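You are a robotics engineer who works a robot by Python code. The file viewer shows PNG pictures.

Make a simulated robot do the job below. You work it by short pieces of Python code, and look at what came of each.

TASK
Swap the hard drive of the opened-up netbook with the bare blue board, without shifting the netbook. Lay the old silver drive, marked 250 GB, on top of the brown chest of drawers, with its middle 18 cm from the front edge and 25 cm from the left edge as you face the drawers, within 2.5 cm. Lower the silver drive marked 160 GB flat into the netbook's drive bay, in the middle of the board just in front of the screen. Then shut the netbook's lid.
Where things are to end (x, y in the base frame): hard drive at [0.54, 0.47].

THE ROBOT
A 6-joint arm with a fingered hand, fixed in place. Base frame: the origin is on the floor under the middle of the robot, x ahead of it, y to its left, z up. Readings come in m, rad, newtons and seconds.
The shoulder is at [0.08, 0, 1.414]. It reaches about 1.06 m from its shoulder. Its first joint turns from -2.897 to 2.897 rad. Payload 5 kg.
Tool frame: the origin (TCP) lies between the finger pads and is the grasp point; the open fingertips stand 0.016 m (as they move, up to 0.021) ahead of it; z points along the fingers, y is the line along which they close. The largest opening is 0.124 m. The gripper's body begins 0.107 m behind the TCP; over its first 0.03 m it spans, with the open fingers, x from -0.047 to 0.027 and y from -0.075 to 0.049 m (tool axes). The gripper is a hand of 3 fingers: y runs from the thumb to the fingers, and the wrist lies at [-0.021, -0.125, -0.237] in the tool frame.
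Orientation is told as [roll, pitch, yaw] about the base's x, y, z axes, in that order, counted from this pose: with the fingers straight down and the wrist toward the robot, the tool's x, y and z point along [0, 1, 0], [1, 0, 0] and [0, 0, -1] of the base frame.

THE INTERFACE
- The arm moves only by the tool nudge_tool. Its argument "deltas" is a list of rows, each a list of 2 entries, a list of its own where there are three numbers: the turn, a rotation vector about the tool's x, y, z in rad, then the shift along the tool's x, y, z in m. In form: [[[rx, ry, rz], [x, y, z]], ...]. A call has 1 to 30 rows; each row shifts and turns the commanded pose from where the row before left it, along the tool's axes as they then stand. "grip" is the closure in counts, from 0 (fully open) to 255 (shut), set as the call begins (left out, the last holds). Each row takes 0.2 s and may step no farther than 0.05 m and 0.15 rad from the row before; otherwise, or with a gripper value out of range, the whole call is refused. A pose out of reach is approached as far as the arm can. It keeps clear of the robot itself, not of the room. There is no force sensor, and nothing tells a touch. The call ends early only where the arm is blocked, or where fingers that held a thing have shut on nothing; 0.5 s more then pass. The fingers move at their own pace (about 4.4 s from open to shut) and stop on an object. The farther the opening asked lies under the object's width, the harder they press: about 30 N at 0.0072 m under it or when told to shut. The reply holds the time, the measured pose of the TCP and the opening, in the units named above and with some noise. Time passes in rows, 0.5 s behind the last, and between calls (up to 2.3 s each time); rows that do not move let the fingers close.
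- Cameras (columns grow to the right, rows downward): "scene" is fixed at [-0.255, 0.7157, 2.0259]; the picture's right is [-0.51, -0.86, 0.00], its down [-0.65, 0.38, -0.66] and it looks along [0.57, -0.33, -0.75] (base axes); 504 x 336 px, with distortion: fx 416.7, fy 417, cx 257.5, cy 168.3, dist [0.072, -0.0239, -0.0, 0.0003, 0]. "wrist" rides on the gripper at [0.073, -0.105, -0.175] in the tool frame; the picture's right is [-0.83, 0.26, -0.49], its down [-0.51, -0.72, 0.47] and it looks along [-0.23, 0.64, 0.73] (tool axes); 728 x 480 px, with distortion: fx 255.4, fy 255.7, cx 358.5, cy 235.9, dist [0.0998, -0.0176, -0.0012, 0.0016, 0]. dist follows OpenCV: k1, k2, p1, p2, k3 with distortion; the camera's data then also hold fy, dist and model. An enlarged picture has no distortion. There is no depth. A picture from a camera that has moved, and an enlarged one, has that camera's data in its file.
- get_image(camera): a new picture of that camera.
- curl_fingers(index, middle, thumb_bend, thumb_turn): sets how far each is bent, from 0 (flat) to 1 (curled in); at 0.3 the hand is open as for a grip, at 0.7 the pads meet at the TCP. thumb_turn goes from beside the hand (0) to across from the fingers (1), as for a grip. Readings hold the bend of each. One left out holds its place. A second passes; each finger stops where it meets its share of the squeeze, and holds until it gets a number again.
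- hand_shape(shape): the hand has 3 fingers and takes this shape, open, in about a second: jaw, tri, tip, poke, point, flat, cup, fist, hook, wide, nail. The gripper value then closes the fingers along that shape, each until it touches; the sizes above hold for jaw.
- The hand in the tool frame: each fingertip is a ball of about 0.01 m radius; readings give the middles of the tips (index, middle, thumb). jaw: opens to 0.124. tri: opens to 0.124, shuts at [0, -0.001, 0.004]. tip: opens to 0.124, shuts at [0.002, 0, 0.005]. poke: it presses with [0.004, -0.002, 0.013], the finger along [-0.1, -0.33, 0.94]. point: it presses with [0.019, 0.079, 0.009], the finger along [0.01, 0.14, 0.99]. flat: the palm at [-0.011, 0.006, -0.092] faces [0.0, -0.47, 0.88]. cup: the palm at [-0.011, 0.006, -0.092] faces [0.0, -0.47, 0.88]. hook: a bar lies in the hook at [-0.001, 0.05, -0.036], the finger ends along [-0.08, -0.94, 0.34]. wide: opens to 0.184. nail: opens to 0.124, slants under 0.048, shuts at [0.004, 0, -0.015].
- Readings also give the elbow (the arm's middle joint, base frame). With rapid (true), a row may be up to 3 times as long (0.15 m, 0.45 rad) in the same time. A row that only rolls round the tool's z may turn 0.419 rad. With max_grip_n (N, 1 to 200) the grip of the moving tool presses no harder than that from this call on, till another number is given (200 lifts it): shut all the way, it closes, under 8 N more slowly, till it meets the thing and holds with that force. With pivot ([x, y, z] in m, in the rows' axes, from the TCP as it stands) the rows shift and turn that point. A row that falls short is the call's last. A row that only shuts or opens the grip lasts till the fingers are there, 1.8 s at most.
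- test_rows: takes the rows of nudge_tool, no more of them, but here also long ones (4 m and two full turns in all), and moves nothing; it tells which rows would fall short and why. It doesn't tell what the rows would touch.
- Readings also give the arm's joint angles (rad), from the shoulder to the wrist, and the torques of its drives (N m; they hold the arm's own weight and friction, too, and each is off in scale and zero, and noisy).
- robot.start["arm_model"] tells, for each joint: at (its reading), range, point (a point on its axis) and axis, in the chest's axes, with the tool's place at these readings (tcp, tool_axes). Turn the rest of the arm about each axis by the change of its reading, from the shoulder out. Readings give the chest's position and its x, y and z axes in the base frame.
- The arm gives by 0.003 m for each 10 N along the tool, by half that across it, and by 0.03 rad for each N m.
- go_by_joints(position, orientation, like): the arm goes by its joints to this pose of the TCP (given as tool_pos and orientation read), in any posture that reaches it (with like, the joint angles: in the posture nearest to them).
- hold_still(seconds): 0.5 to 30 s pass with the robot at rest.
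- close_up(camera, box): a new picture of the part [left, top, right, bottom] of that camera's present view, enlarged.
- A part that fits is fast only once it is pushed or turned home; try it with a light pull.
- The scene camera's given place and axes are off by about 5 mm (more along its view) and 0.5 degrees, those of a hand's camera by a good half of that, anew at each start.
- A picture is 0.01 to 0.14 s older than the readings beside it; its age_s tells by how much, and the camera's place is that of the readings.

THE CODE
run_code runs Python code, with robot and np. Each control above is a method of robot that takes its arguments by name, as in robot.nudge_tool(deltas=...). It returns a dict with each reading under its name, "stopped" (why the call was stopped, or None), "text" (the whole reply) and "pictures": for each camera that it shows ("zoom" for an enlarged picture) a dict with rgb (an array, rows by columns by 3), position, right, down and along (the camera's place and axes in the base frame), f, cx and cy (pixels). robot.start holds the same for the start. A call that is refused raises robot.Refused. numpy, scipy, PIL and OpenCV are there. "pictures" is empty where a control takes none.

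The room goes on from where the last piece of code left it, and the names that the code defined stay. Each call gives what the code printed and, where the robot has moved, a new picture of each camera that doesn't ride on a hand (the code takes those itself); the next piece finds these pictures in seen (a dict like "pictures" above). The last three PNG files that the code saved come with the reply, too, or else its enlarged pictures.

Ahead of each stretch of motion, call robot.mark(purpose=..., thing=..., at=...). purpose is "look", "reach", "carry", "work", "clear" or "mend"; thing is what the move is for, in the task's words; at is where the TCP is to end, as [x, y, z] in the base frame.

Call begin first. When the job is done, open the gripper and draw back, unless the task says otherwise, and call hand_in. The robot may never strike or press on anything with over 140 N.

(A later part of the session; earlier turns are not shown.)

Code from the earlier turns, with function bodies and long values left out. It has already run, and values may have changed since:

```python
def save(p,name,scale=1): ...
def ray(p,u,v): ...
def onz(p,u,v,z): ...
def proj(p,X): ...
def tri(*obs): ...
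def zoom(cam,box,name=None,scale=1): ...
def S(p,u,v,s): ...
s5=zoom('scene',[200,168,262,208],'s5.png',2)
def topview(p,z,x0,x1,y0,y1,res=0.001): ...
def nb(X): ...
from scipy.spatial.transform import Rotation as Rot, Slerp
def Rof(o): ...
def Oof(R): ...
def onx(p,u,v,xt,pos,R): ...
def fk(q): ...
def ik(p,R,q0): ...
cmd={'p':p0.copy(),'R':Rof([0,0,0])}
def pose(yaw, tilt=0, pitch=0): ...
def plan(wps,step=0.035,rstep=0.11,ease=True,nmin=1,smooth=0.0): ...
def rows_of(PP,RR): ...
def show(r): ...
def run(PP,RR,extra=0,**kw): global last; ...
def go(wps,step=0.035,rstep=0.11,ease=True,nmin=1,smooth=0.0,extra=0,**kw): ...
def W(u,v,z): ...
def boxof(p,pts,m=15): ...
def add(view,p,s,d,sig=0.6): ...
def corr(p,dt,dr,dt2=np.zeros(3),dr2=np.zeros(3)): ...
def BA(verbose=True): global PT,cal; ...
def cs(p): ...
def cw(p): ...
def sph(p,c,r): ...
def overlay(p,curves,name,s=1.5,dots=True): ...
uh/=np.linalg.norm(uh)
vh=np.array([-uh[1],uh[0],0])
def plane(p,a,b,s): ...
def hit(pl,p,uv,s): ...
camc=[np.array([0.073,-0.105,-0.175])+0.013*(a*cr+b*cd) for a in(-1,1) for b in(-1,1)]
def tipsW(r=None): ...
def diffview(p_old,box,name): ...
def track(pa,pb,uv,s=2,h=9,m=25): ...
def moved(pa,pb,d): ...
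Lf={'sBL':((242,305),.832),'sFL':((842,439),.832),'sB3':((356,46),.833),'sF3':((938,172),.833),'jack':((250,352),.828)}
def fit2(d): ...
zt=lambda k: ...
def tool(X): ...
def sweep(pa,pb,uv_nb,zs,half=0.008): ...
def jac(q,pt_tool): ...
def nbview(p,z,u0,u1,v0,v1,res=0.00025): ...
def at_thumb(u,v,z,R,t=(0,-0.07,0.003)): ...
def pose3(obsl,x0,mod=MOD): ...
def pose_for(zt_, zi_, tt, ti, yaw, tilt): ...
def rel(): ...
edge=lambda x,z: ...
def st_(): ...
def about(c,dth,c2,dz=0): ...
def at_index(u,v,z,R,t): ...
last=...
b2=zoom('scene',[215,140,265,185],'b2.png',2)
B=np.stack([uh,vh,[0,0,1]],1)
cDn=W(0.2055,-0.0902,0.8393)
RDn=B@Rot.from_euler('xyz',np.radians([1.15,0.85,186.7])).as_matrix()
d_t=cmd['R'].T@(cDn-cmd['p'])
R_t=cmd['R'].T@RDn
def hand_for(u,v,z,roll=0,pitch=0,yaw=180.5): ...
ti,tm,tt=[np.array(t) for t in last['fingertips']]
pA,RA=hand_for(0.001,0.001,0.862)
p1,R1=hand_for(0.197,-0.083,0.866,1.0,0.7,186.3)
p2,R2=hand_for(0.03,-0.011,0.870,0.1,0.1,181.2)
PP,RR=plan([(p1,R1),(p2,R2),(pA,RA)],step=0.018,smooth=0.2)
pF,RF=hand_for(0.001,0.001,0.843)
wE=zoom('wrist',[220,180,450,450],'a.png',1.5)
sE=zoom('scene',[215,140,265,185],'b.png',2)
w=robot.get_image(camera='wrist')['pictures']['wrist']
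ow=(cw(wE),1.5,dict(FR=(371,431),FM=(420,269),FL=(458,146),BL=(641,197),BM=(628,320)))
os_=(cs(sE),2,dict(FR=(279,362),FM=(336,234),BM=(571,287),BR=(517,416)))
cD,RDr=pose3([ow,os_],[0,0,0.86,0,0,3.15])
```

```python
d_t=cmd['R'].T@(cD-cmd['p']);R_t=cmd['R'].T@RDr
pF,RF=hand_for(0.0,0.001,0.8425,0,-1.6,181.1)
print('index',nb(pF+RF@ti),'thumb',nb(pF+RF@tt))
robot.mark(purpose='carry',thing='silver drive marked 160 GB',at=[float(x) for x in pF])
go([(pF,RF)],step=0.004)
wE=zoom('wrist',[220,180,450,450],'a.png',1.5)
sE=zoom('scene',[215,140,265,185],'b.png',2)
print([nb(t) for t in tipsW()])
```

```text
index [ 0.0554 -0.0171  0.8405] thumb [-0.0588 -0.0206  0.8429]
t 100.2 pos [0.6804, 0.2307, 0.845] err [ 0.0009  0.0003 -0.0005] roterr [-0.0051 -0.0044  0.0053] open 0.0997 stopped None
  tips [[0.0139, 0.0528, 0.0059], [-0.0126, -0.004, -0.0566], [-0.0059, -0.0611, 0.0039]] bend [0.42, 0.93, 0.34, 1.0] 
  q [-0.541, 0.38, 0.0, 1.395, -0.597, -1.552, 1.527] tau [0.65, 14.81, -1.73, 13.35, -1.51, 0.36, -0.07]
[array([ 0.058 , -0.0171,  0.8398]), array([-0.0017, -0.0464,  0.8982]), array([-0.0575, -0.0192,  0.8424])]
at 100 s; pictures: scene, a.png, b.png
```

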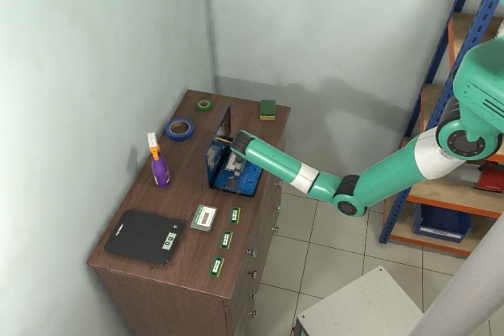

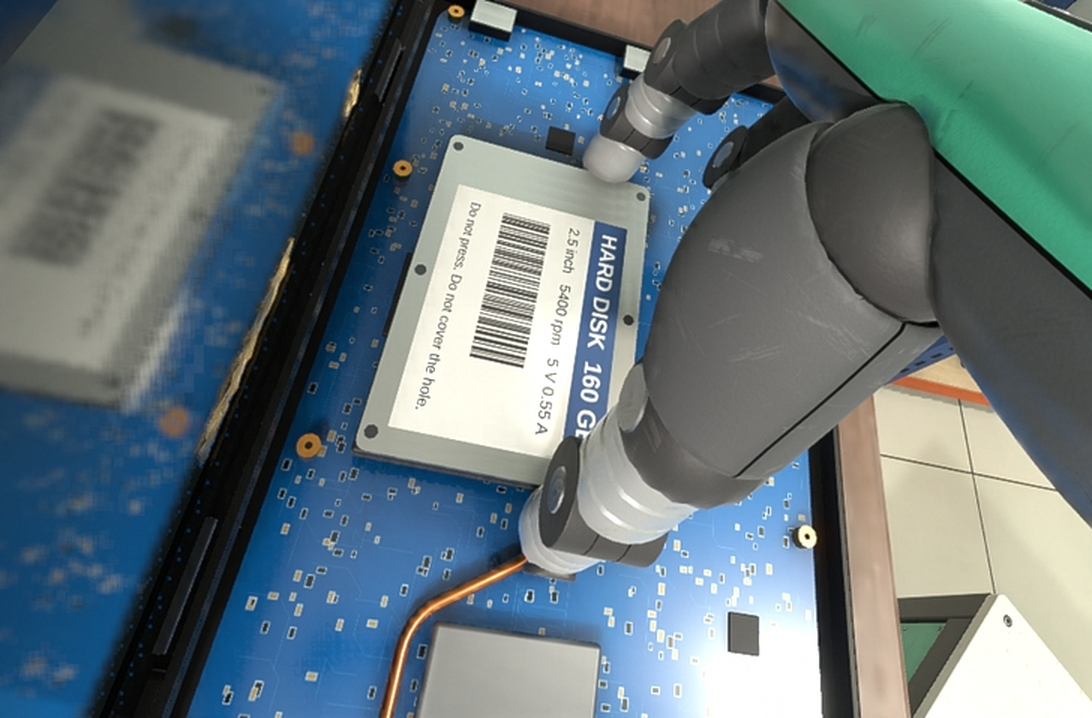

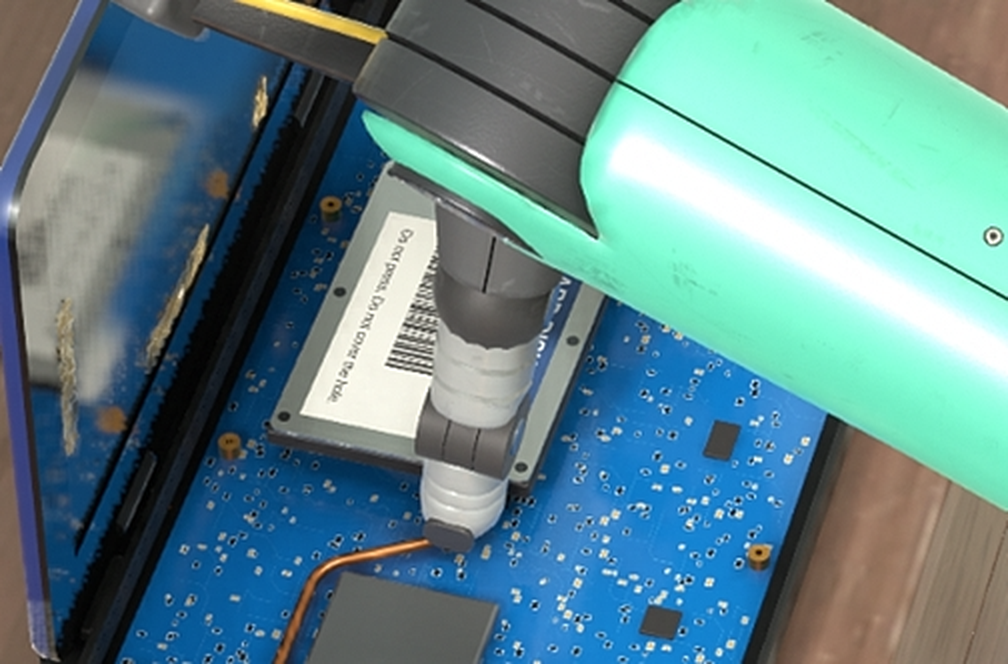

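```python
robot.mark(purpose='clear',thing='silver drive marked 160 GB',at=[float(x) for x in cmd['p']])
last=robot.curl_fingers(index=0.35,thumb_bend=0.29);show(last)
wF=zoom('wrist',[220,180,450,450],'a.png',1.5)
sF=zoom('scene',[215,140,265,185],'b.png',2)
print([nb(t) for t in tipsW()])
```

```text
t 101.5 pos [0.6802, 0.2307, 0.8447] err [ 0.0007  0.0003 -0.0008] roterr [-0.0051 -0.0044  0.0053] open 0.1226 stopped None
  tips [[0.0088, 0.0644, 0.0045], [-0.0126, -0.004, -0.0566], [-0.0074, -0.0729, 0.0013]] bend [0.35, 0.93, 0.3, 1.0] 
  q [-0.543, 0.379, 0.0, 1.395, -0.597, -1.55, 1.527] tau [1.65, 14.85, -1.88, 13.77, -1.77, 0.49, -0.08]
[array([ 0.0686, -0.0242,  0.8395]), array([-0.0019, -0.0465,  0.8979]), array([-0.0695, -0.0195,  0.8448])]
at 101 s; pictures: scene, a.png, b.png
```

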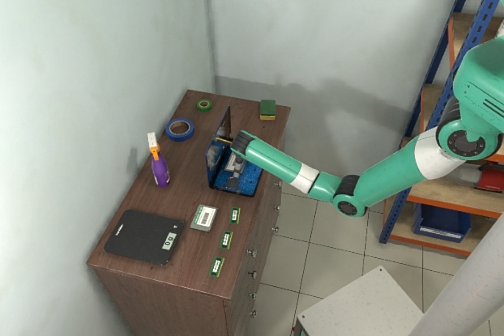

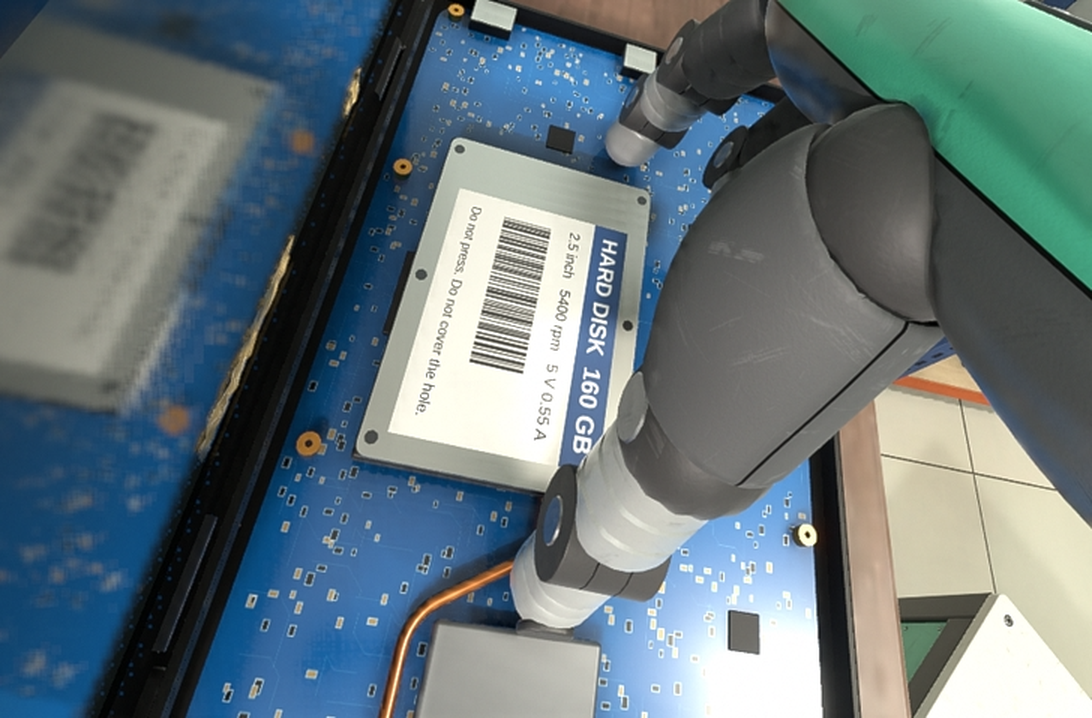

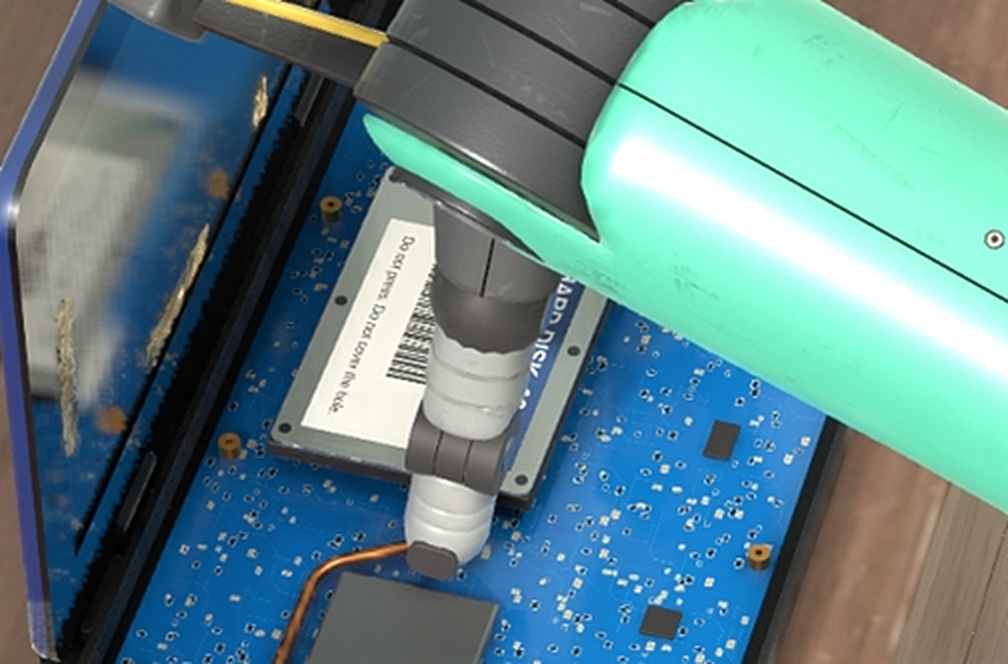

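```python
ow=(cw(wF),1.5,dict(FR=(371,437),FM=(421,274),FL=(459,149),BL=(641,201),BM=(627,325)))
os_=(cs(sF),2,dict(FR=(285,428),FM=(341,300),BM=(573,351),BR=(521,480)))
cD,RDr=pose3([ow,os_],[0,0,0.84,0,0,3.15]);rel()
pose3([ow],[0,0,0.84,0,0,3.15])
sL=zoom('scene',[190,95,270,200],'a.png',2.5)
w=robot.get_image(camera='wrist')['pictures']['wrist'];save(w,'w.png',1.5)
moved(s5,zoom('scene',[200,168,262,208]),Lf)
```

```text
centre [0.0007 0.0013 0.8381] roll,pitch,yaw deg [  0.1   1.4 180.7] rms 0.57
tip in drive frame [-0.0675  0.0264 -0.0002]
tip in drive frame [0.0704 0.0199 0.0084]
left end [0.0497 0.0019 0.8392] right end [-0.0482  0.0007  0.8369]
centre [0.0004 0.0012 0.8397] roll,pitch,yaw deg [ -0.3   0.  181. ] rms 0.13
sBL shift mm (u,v) [2.3 1.9] match 0.95
sFL shift mm (u,v) [3.5 1.7] match 0.97
sB3 shift mm (u,v) [1.5 2.5] match 0.94
sF3 shift mm (u,v) [2.4 2.4] match 0.96
jack shift mm (u,v) [2.5 1.9] match 0.9
at 101 s; pictures: a.png, w.png
```

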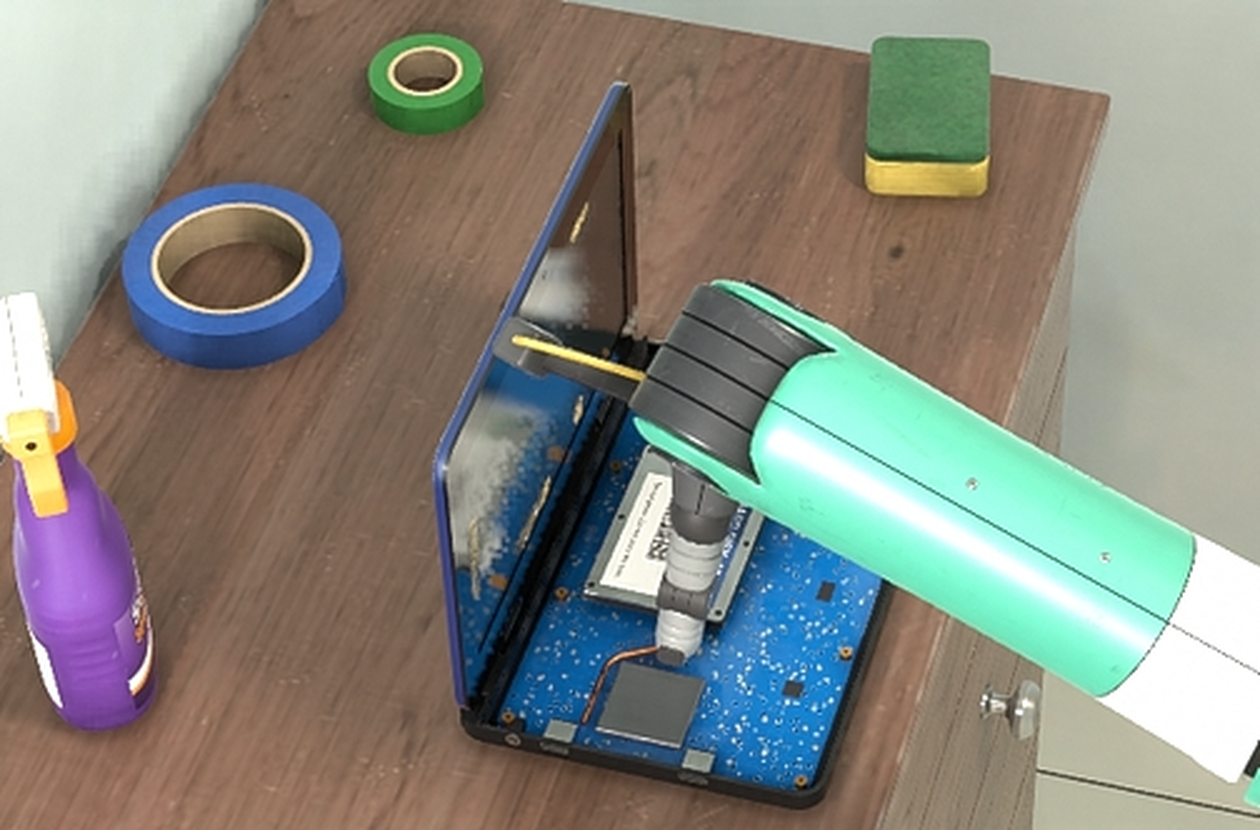

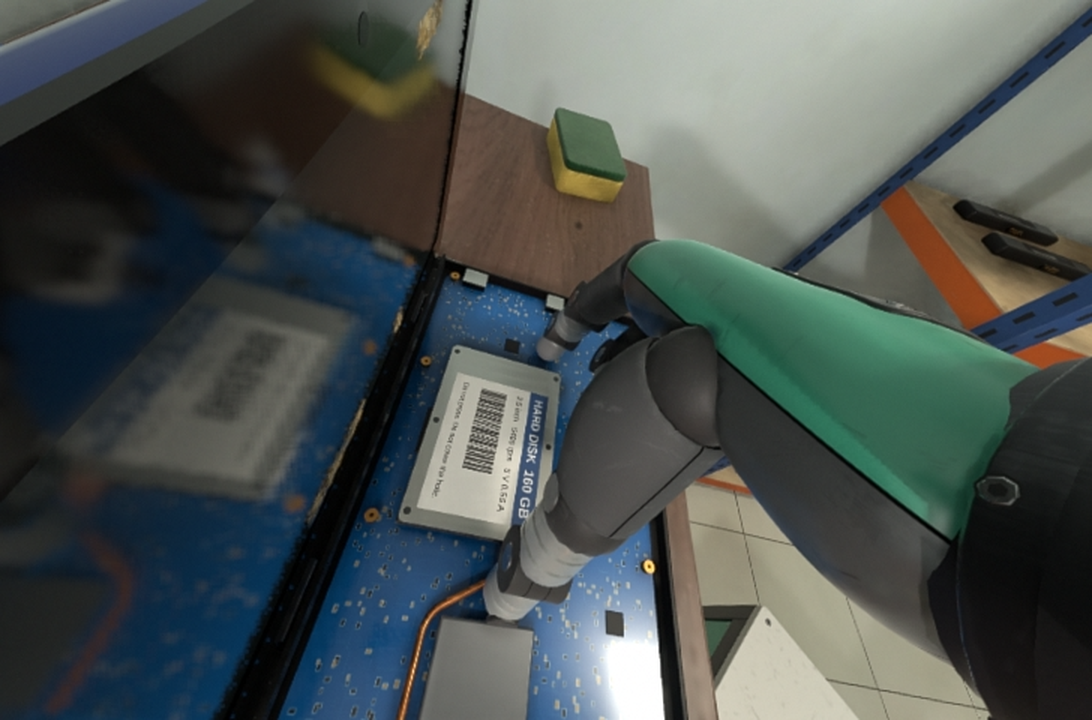

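```python
h1=zoom('scene',[198,148,228,196],'a.png',2.5)
h2=zoom('scene',[216,100,246,148],'b.png',2.5)
print(h1['rgb'].shape)
h3=zoom('wrist',[230,110,390,270],'c.png',1.5)
```

```text
(332, 504, 3)
at 101 s; pictures: a.png, b.png, c.png
```

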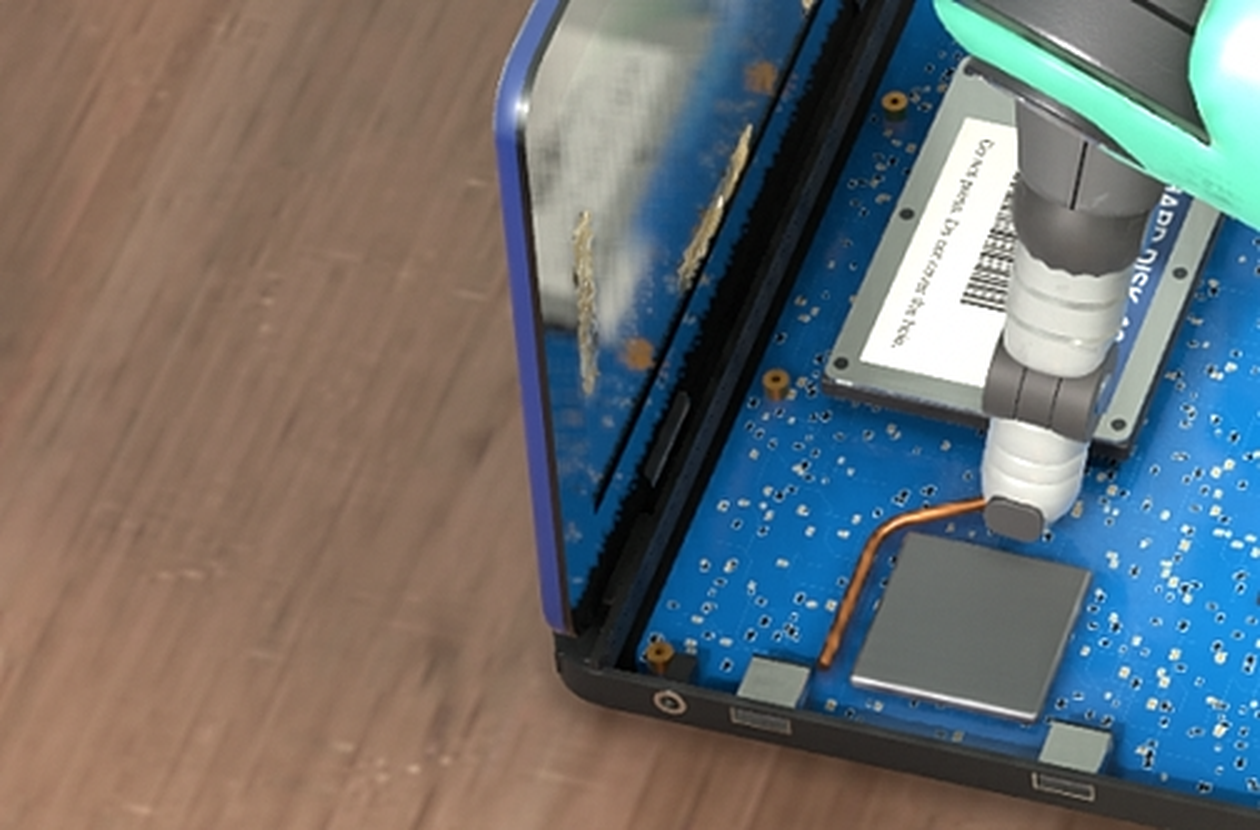

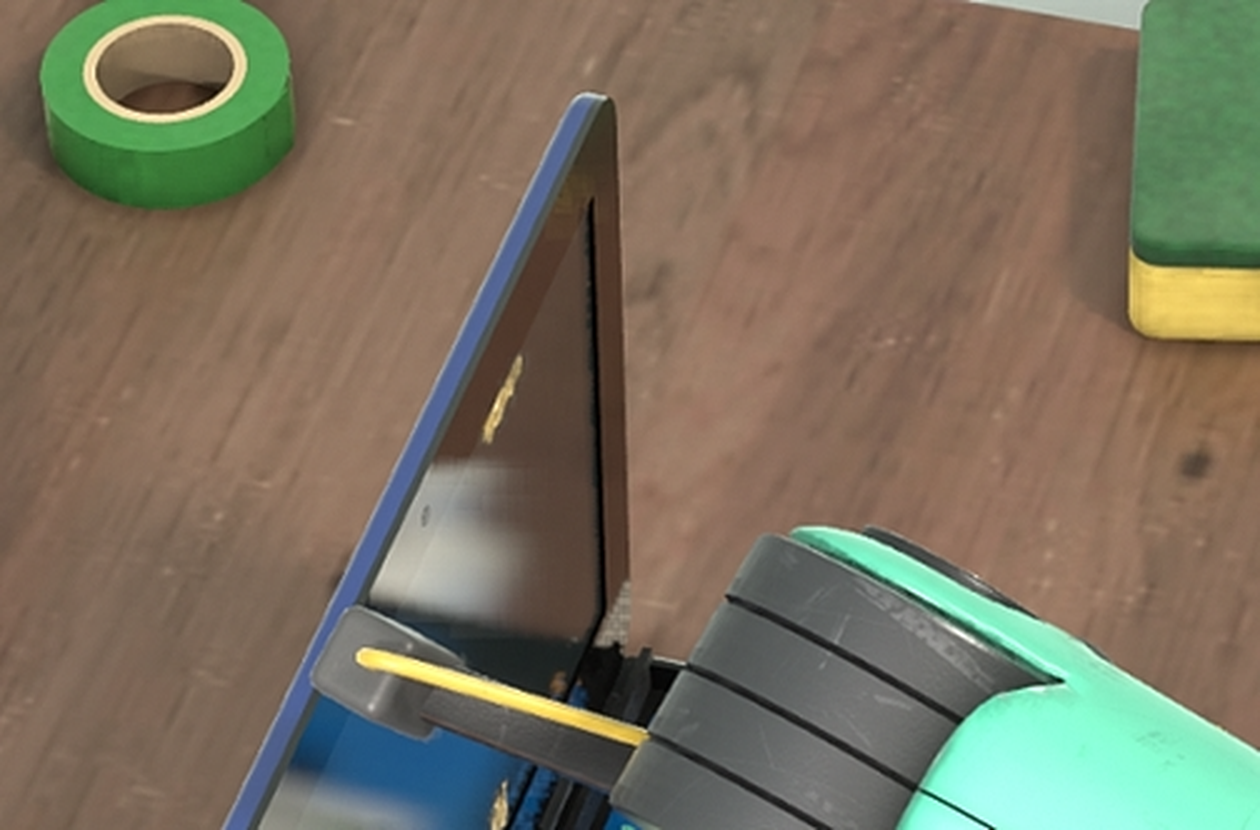

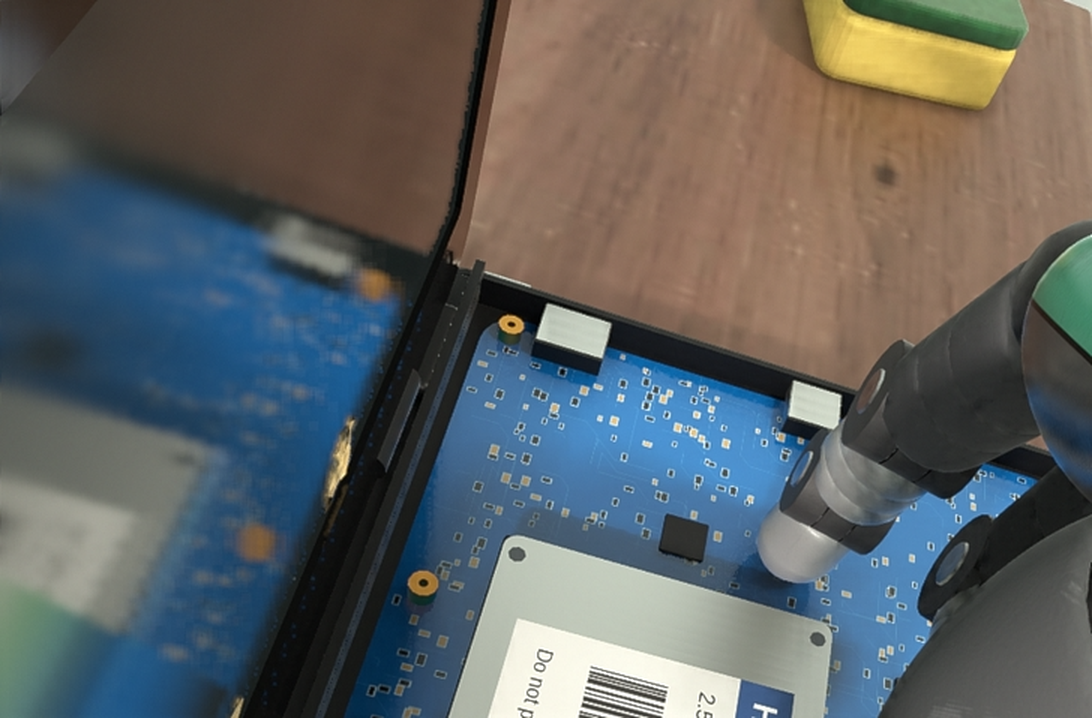

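```python
aN=np.radians(1.55);uN=np.cos(aN)*uh+np.sin(aN)*vh;vN=-np.sin(aN)*uh+np.cos(aN)*vh;oN=W(-0.0055,0,0);ez=np.array([0,0,1.])
BN=np.stack([uN,vN,ez],1)
def WN(u,v,z): return oN+BN@[u,v,z]
def nN(X): return BN.T@(np.array(X)-oN)
def onu(p,a,b,u):
    o,d=ray(p,a,b);o=nN(o);d=BN.T@d;return o+d*(u-o[0])/d[0]
print('sBL',nN(onz(*S(cs(h1),659,652,2.5),0.832)))
for uv in [(700,686),(900,729),(1200,793)]: print('rim left',nN(onz(*S(cs(h1),*uv,2.5),0.836)))
for uv in [(550,296),(700,345),(850,391)]: print('rim right',nN(onz(*S(cw(h3),*uv,1.5),0.836)))
for w_ in [0.126,0.129]:
  print(w_)
  for k,uv in dict(in_bot=(570,630),out_bot=(546,622),in_top=(524,140),out_top=(497,140),corner_in=(519,95),corner_out=(490,85),back_top=(556,655),back_bot=(562,680),jack=(669,702)).items():
    print(' ',k,onu(*S(cs(h1),*uv,2.5),-w_))
  for k,uv in dict(Rcorner_in=(616,68),Rcorner_out=(594,62),R_in_low=(630,560)).items():
    print(' ',k,onu(*S(cs(h2),*uv,2.5),w_))
  for uv in [(508,5),(485,140),(464,255)]: print('  wrist right edge',onu(*S(cw(h3),*uv,1.5),w_))
X,e=tri(S(cw(w),362,30,1.5),S(cs(h2),425,517,2.5));print('webcam',nN(X),e)
```

```text
sBL [-0.1209  0.0472  0.832 ]
rim left [-0.1301  0.0347  0.836 ]
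rim left [-0.13   -0.0092  0.836 ]
rim left [-0.1296 -0.0743  0.836 ]
rim right [0.1266 0.0413 0.836 ]
rim right [0.1262 0.0043 0.836 ]
rim right [ 0.1267 -0.0344  0.836 ]
0.126
  in_bot [-0.126   0.0646  0.8399]
  out_bot [-0.126   0.0698  0.8409]
  in_top [-0.126   0.0601  0.9938]
  out_top [-0.126   0.0658  0.9922]
  corner_in [-0.126   0.0599  1.0067]
  corner_out [-0.126   0.0657  1.0079]
  back_top [-0.126   0.0686  0.8301]
  back_bot [-0.126   0.068   0.8218]
  jack [-0.126   0.044   0.8223]
  Rcorner_in [0.126  0.0571 1.0139]
  Rcorner_out [0.126  0.062  1.0145]
  R_in_low [0.126  0.0611 0.8666]
  wrist right edge [0.126  0.0606 0.904 ]
  wrist right edge [0.126  0.0611 0.8731]
  wrist right edge [0.126  0.0619 0.8407]
0.129
  in_bot [-0.129   0.0632  0.844 ]
  out_bot [-0.129   0.0684  0.845 ]
  in_top [-0.129   0.0587  0.9974]
  out_top [-0.129   0.0644  0.9958]
  corner_in [-0.129   0.0585  1.0103]
  corner_out [-0.129   0.0643  1.0114]
  back_top [-0.129   0.0672  0.8343]
  back_bot [-0.129   0.0666  0.826 ]
  jack [-0.129   0.0427  0.8264]
  Rcorner_in [0.129  0.0582 1.0112]
  Rcorner_out [0.129  0.0631 1.0117]
  R_in_low [0.129  0.0622 0.8635]
  wrist right edge [0.129  0.061  0.9021]
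  wrist right edge [0.129  0.0616 0.8708]
  wrist right edge [0.129  0.0624 0.8379]
webcam [-0.0043  0.0569  1.0026] [6.499056810771137e-05, 6.499056810756854e-05]
at 101 s; pictures: none, as the robot has not moved
```

```python
ti,tm,tt=[np.array(t) for t in last['fingertips']]
Rbay=cmd['R'].copy();tmid=(ti+tt)/2
HG=np.array([0.0655,0.840]);tout=0.003;rb=0.0103
def Rlid(th):
    en=BN@[0,np.sin(np.radians(th)),np.cos(np.radians(th))]
    a=Rbay@(ti-tt);a/=np.linalg.norm(a);b=uN-en*0.002/0.138;b/=np.linalg.norm(b)
    ax=np.cross(a,b);return Rot.from_rotvec(ax/np.linalg.norm(ax)*np.arccos(a@b)).as_matrix()@Rbay
def tips_at(v,z,R): return (WN(-0.0015,v,z)-R@tmid,R)
def rlid(th): return np.interp(th,[0,30,65,84,88.4,92],[0.138,0.144,0.153,0.1595,0.162,0.164])
def lid_pose(th,r=None,off=0):
    r=rlid(th) if r is None else r;c,s=np.cos(np.radians(th)),np.sin(np.radians(th))
    q=HG+r*np.array([-c,s])+(tout+rb+off)*np.array([s,c]);return tips_at(q[0],q[1],Rlid(th))
R9=Rlid(90)
wps=[(cmd['p']+[0,0,0.035],Rbay),tips_at(0.012,1.0,R9),tips_at(0.035,1.037,R9),tips_at(0.07,1.042,R9),tips_at(0.089,1.026,R9),lid_pose(92)]
PP,RR=plan(wps,step=0.024,smooth=0.12)
for p,R in zip(PP,RR): print(nN(p+R@tt).round(3),nN(p+R@ti).round(3),nN(p+R@tm).round(3),'cam',nN(p+R@camc[0]).round(3),nN(p+R@camc[1]).round(3))
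rows=rows_of(PP,RR)
P2=[PP[-1]]+[lid_pose(t)[0] for t in [75,60,45,30,15,0]];R2=[RR[-1]]+[lid_pose(t)[1] for t in [75,60,45,30,15,0]]
print(robot.test_rows(deltas=rows+rows_of(np.array(P2),np.array(R2)))['text'])
q=np.array(last['joints']) if 'joints' in last else None
print([k for k in last])
```

```text
[-0.065 -0.019  0.846] [ 0.073 -0.026  0.84 ] [ 0.002 -0.048  0.899] cam [-0.072  0.044  1.039] [-0.093  0.037  1.025]
[-0.065 -0.019  0.857] [ 0.073 -0.026  0.851] [ 0.002 -0.048  0.91 ] cam [-0.072  0.044  1.05 ] [-0.093  0.037  1.036]
[-0.065 -0.018  0.876] [ 0.073 -0.026  0.87 ] [ 0.002 -0.047  0.929] cam [-0.072  0.045  1.069] [-0.093  0.038  1.055]
[-0.066 -0.014  0.897] [ 0.072 -0.021  0.892] [ 0.001 -0.043  0.951] cam [-0.074  0.049  1.09 ] [-0.095  0.042  1.076]
[-0.067 -0.009  0.919] [ 0.071 -0.014  0.915] [ 0.    -0.037  0.973] cam [-0.077  0.054  1.112] [-0.098  0.047  1.098]
[-0.068 -0.003  0.94 ] [ 0.07  -0.008  0.938] [-0.001 -0.03   0.995] cam [-0.08   0.06   1.133] [-0.101  0.053  1.119]
[-0.069  0.003  0.962] [ 0.069 -0.001  0.96 ] [-0.002 -0.024  1.017] cam [-0.083  0.066  1.154] [-0.103  0.058  1.14 ]
[-0.07   0.009  0.983] [0.068 0.006 0.983] [-0.004 -0.018  1.038] cam [-0.086  0.072  1.176] [-0.106  0.064  1.161]
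[-0.071  0.016  1.004] [0.068 0.014 1.004] [-0.004 -0.01   1.06 ] cam [-0.088  0.079  1.197] [-0.108  0.071  1.182]
[-0.071  0.028  1.023] [0.068 0.026 1.023] [-0.005  0.002  1.079] cam [-0.088  0.091  1.216] [-0.108  0.083  1.201]
[-0.071  0.044  1.037] [0.068 0.042 1.037] [-0.005  0.018  1.092] cam [-0.088  0.107  1.229] [-0.108  0.099  1.214]
[-0.071  0.066  1.04 ] [0.068 0.064 1.04 ] [-0.005  0.04   1.095] cam [-0.088  0.128  1.232] [-0.108  0.121  1.217]
[-0.071  0.083  1.03 ] [0.068 0.081 1.03 ] [-0.005  0.057  1.085] cam [-0.088  0.146  1.222] [-0.108  0.138  1.207]
[-0.071  0.087  1.014] [0.068 0.085 1.014] [-0.005  0.061  1.07 ] cam [-0.088  0.15   1.207] [-0.108  0.142  1.192]
[-0.071  0.086  1.003] [0.068 0.084 1.003] [-0.005  0.06   1.059] cam [-0.088  0.148  1.196] [-0.108  0.14   1.181]
every row is in reach
fingertips at the last pose, as now bent (base frame): [[0.687, 0.154, 0.852], [0.619, 0.187, 0.909], [0.591, 0.253, 0.855]]
['stopped', 'text', 'time_s', 'tool_pos', 'orientation', 'opening', 'shape', 'bend', 'fingertips', 'joint angles', 'joint torques', 'elbow', 'chest position', 'chest axes', 'pictures']
at 101 s; pictures: scene
```

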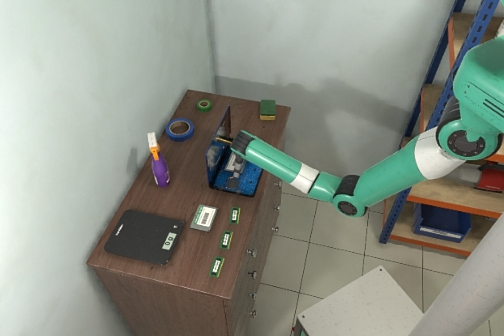

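```python
Rm=Rof(last['orientation']);pm=np.array(last['tool_pos'])
for uv in [(724,157),(707,185),(712,150),(738,127)]:
    o,d=ray(*S(cw(wF),*uv,1.5));o=Rm.T@(o-pm);d=Rm.T@d
    print([ (o+d*(x-o[0])/d[0]).round(3) for x in (-0.004,-0.012)])
print(nN([0.76,0.52,1.0]),last['elbow'],nN(last['elbow']))
b0=onz(*S(cs(sL),108,700,2.5),0.822);print('bottle base',nN(b0))
print('bottle top',onu(*S(cs(sL),20,350,2.5),nN(b0)[0]))
```

```text
[array([-0.004,  0.039, -0.038]), array([-0.012,  0.054, -0.024])]
[array([-0.004,  0.032, -0.032]), array([-0.012,  0.046, -0.017])]
[array([-0.004,  0.047, -0.03 ]), array([-0.012,  0.063, -0.015])]
[array([-0.004,  0.049, -0.043]), array([-0.012,  0.065, -0.029])]
[-0.1415  0.2359  1.    ] [0.2425, 0.0993, 1.0429] [-0.2052 -0.428   1.0429]
bottle base [-0.153   0.2345  0.822 ]
bottle top [-0.153   0.2316  1.0545]
at 101 s; pictures: none, as the robot has not moved
```

```python
robot.mark(purpose='reach',thing="netbook's lid",at=[float(x) for x in PP[-1]])
run(PP,RR)
print([nN(t) for t in tipsW()])
sL1=zoom('scene',[190,95,270,200],'a.png',2.5)
w1=robot.get_image(camera='wrist')['pictures']['wrist'];save(w1,'w.png',1.5)
sG=zoom('scene',[215,140,265,185],'b.png',2)
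moved(s5,zoom('scene',[200,168,262,208]),Lf)
```

```text
t 104.8 pos [0.753, 0.3099, 1.0061] err [ 0.001   0.0001 -0.    ] roterr [-0.003  -0.0036  0.0058] open 0.1224 stopped None
  tips [[0.0088, 0.0644, 0.0045], [-0.0126, -0.004, -0.0566], [-0.0074, -0.0729, 0.0013]] bend [0.35, 0.93, 0.3, 1.0] 
  q [-0.597, 0.717, 0.0, 1.257, -0.644, -1.709, 1.419] tau [0.86, 19.82, -1.58, 13.54, -1.68, 0.49, -0.13]
[array([0.0683, 0.0839, 1.0035]), array([-0.0042,  0.0606,  1.059 ]), array([-0.07  ,  0.0867,  1.0033])]
sBL shift mm (u,v) [2.3 1.9] match 0.97
sFL shift mm (u,v) [3.5 1.7] match 0.99
sB3 shift mm (u,v) [1.3 2.4] match 0.99
sF3 shift mm (u,v) [2.4 2.4] match 0.98
jack shift mm (u,v) [2.6 1.8] match 0.91
at 105 s; pictures: scene, a.png, w.png, b.png
```

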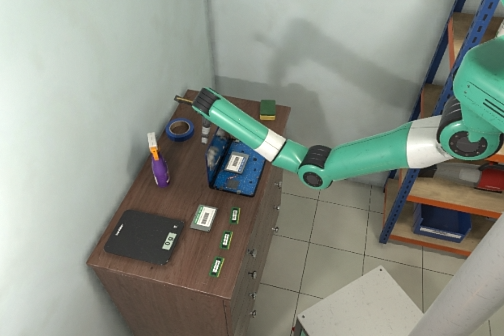

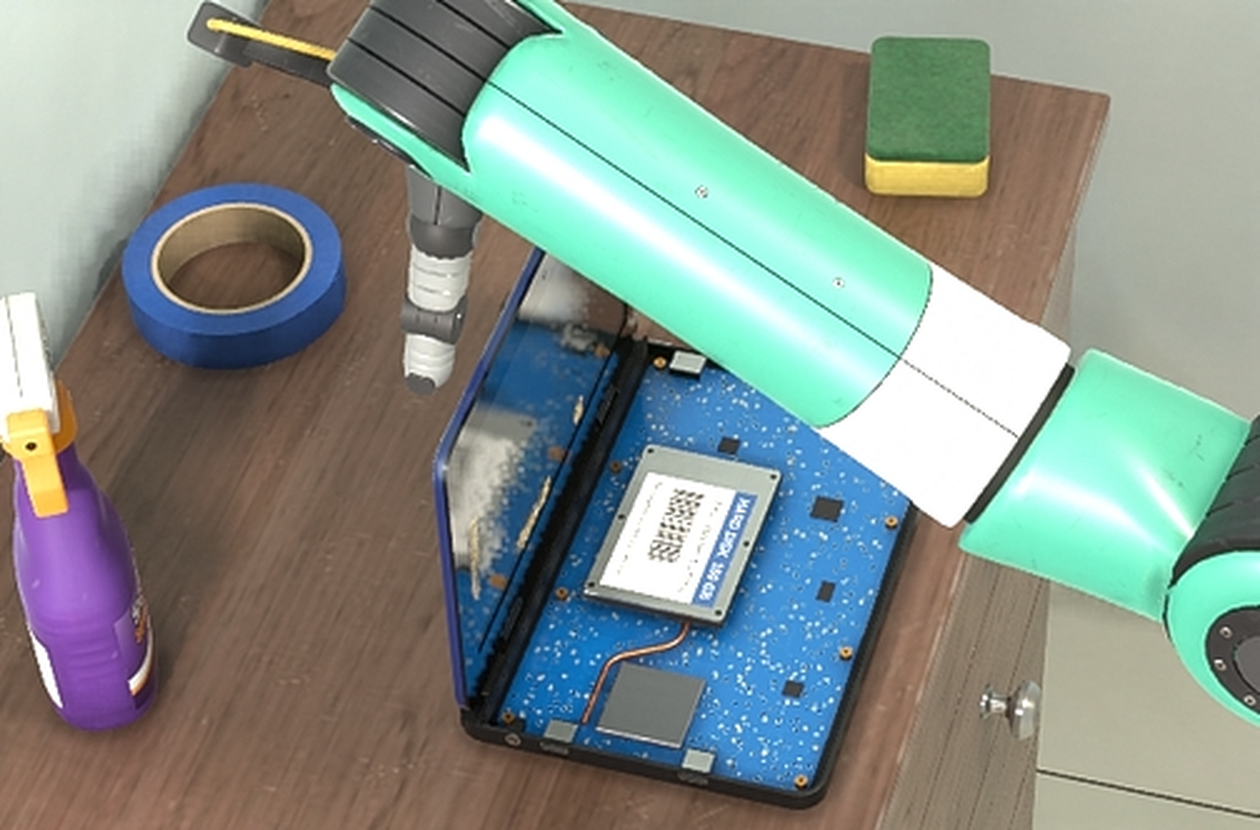

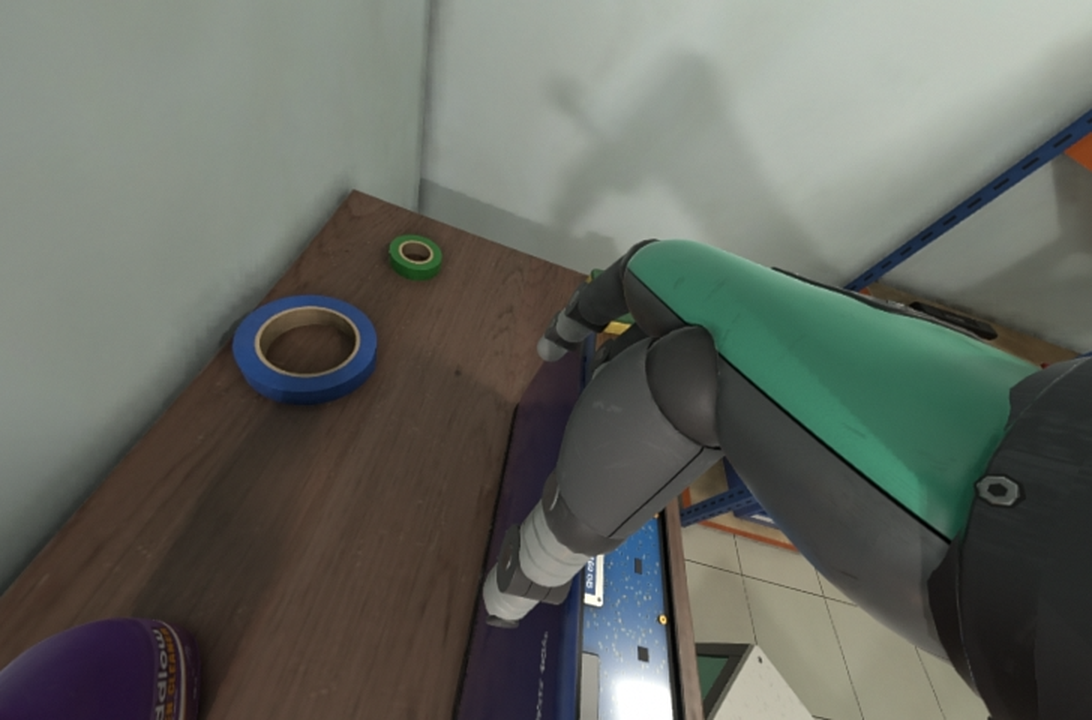

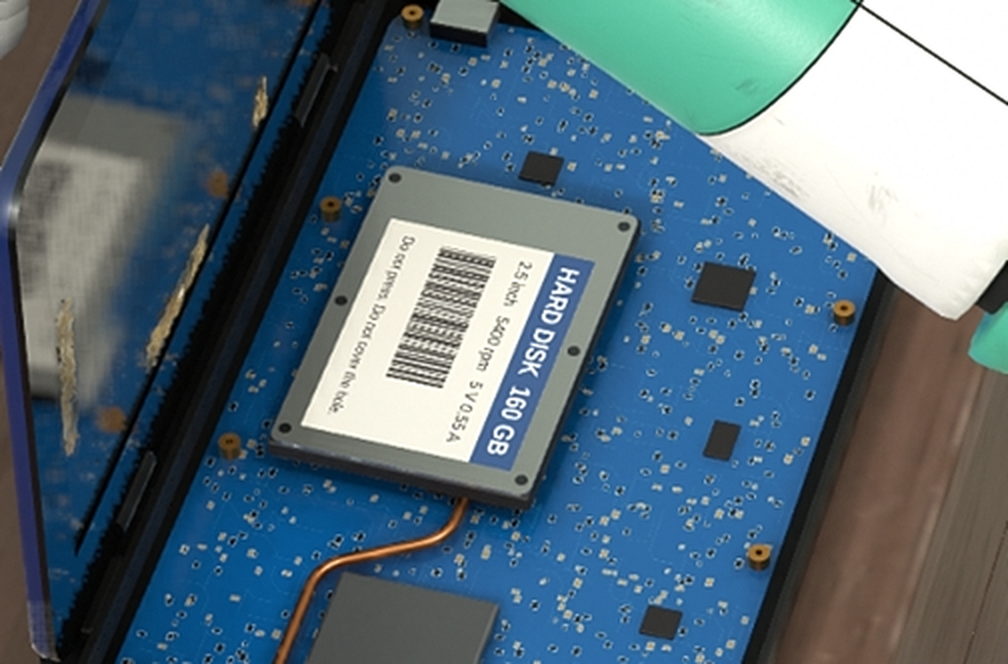

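```python
pose3([(cs(sG),2,dict(FR=(285,428),FM=(341,300),FL=(394,177),BL=(623,226),BM=(573,351),BR=(521,480)))],[0,0,0.84,0,0,3.15])
robot.mark(purpose='work',thing="netbook's lid",at=[float(x) for x in lid_pose(0)[0]])
go([lid_pose(88.4),lid_pose(84.5)],step=0.005)
print([nN(t) for t in tipsW()])
sL2=zoom('scene',[190,95,270,200],'a.png',2.5)
h1b=zoom('scene',[198,148,228,196],'b.png',2.5)
moved(s5,zoom('scene',[200,168,262,208]),Lf)
```

```text
centre [0.001  0.0018 0.837 ] roll,pitch,yaw deg [ -0.3   0.5 180.9] rms 0.09
t 106.4 pos [0.7379, 0.2947, 1.0026] err [ 0.0009 -0.0003 -0.0004] roterr [-0.0046 -0.0014 -0.0007] open 0.1238 stopped None
  tips [[0.0081, 0.0645, 0.0042], [-0.0126, -0.004, -0.0566], [-0.0074, -0.0729, 0.0013]] bend [0.35, 0.93, 0.3, 1.0] 
  q [-0.59, 0.658, 0.0, 1.353, -0.646, -1.73, 1.388] tau [1.58, 18.33, -1.72, 12.35, -1.9, 0.09, -0.12]
[array([0.0685, 0.0621, 1.0003]), array([-0.0039,  0.039 ,  1.0555]), array([-0.0698,  0.0649,  0.9997])]
sBL shift mm (u,v) [2.3 1.9] match 0.97
sFL shift mm (u,v) [3.5 1.7] match 0.99
sB3 shift mm (u,v) [1.5 2.5] match 0.97
sF3 shift mm (u,v) [2.4 2.4] match 0.98
jack shift mm (u,v) [2.5 1.9] match 0.89
at 106 s; pictures: scene, a.png, b.png
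```

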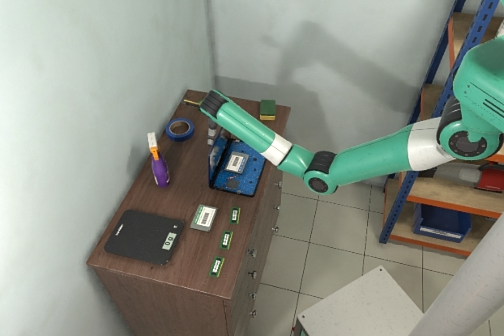

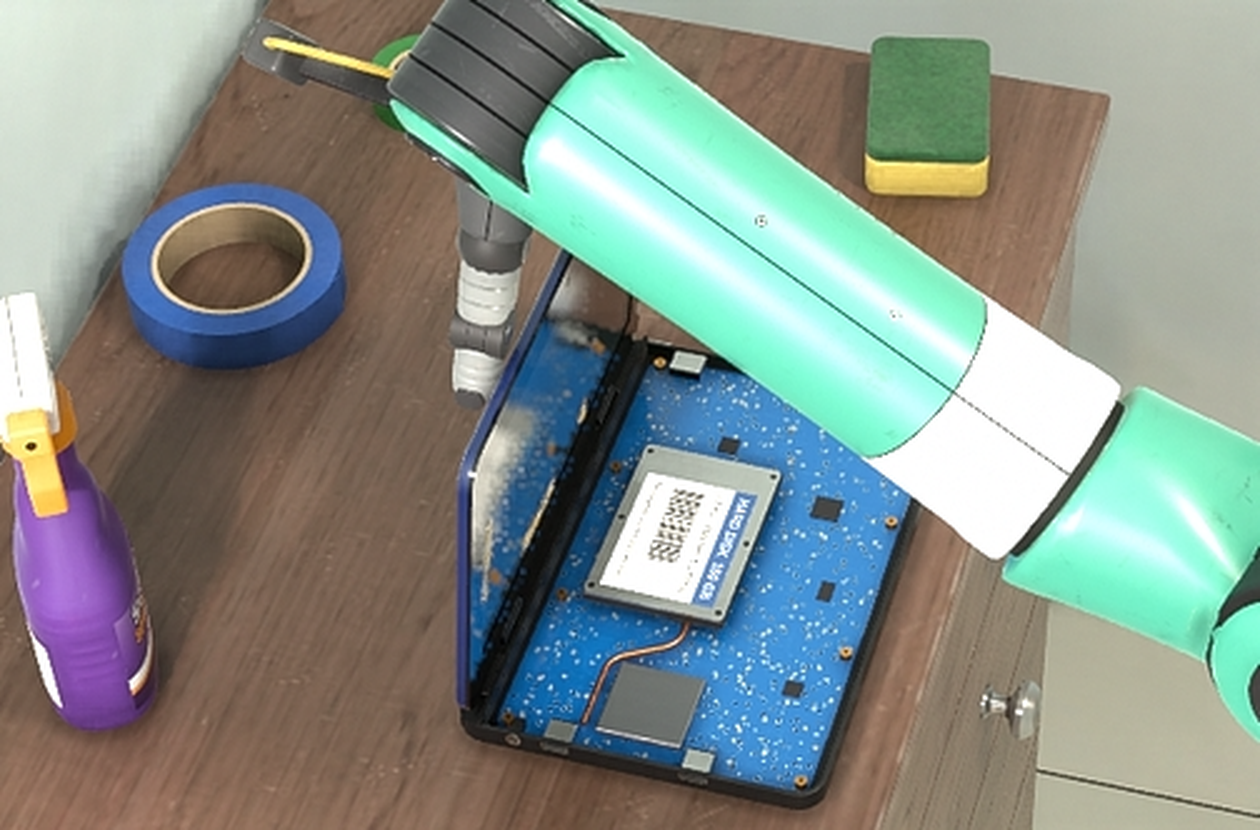

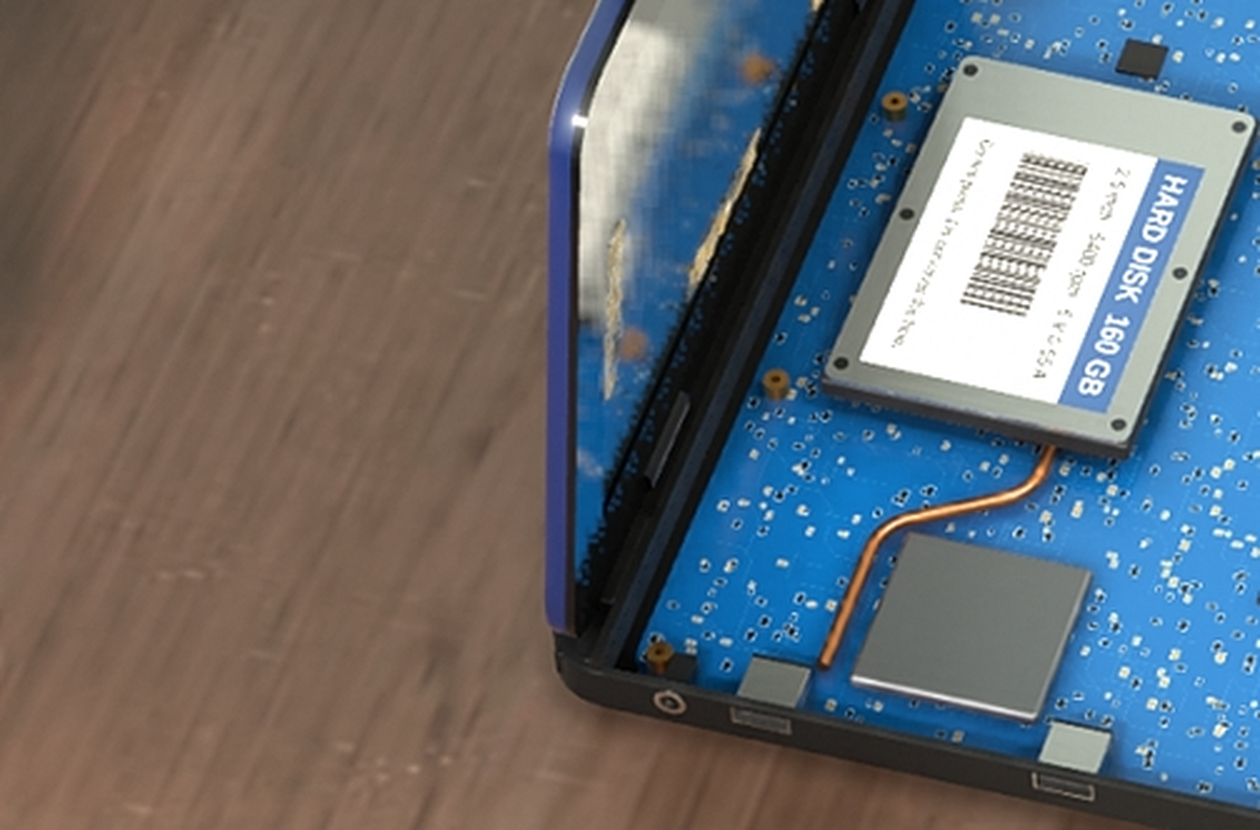

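```python
d=np.array([1.2,2,2.5,3,3.3,3.6,4,4,4.5,4.5,4.5,4.5,4.5,4.5,4.5,4.5,4.5,4,3,1.4]);ths=84.5-np.r_[0,np.cumsum(d)];print(ths[-1])
PP=np.array([cmd['p']]+[lid_pose(t)[0] for t in ths[1:]]);RR=np.array([cmd['R']]+[lid_pose(t)[1] for t in ths[1:]])
run(PP,RR)
print([nN(t) for t in tipsW()])
sL3=zoom('scene',[195,130,280,205],'a.png',2.5)
h1c=zoom('scene',[200,168,262,208],'b.png',2.5)
w2=robot.get_image(camera='wrist')['pictures']['wrist'];save(w2,'w.png',1.5)
moved(s5,h1c,{k:Lf[k] for k in ['jack','sFL']})
```

```text
12.0
t 110.9 pos [0.6428, 0.2018, 0.8853] err [ 0.0001 -0.0002  0.0005] roterr [-0.0064 -0.0054 -0.0006] open 0.1257 stopped None
  tips [[0.0043, 0.0666, 0.0039], [-0.0126, -0.004, -0.0566], [-0.0082, -0.0743, 0.0011]] bend [0.34, 0.93, 0.3, 1.0] 
  q [-0.534, 0.262, 0.0, 1.665, -0.606, -1.63, 1.386] tau [1.92, 13.24, -1.49, 13.65, -1.52, 0.48, -0.15]
[array([ 0.0695, -0.0742,  0.8817]), array([-0.0036, -0.0938,  0.9383]), array([-0.0719, -0.0695,  0.8833])]
jack shift mm (u,v) [2.5 1.9] match 0.88
sFL shift mm (u,v) [3.4 1.6] match 0.94
at 111 s; pictures: scene, a.png, b.png, w.png
```

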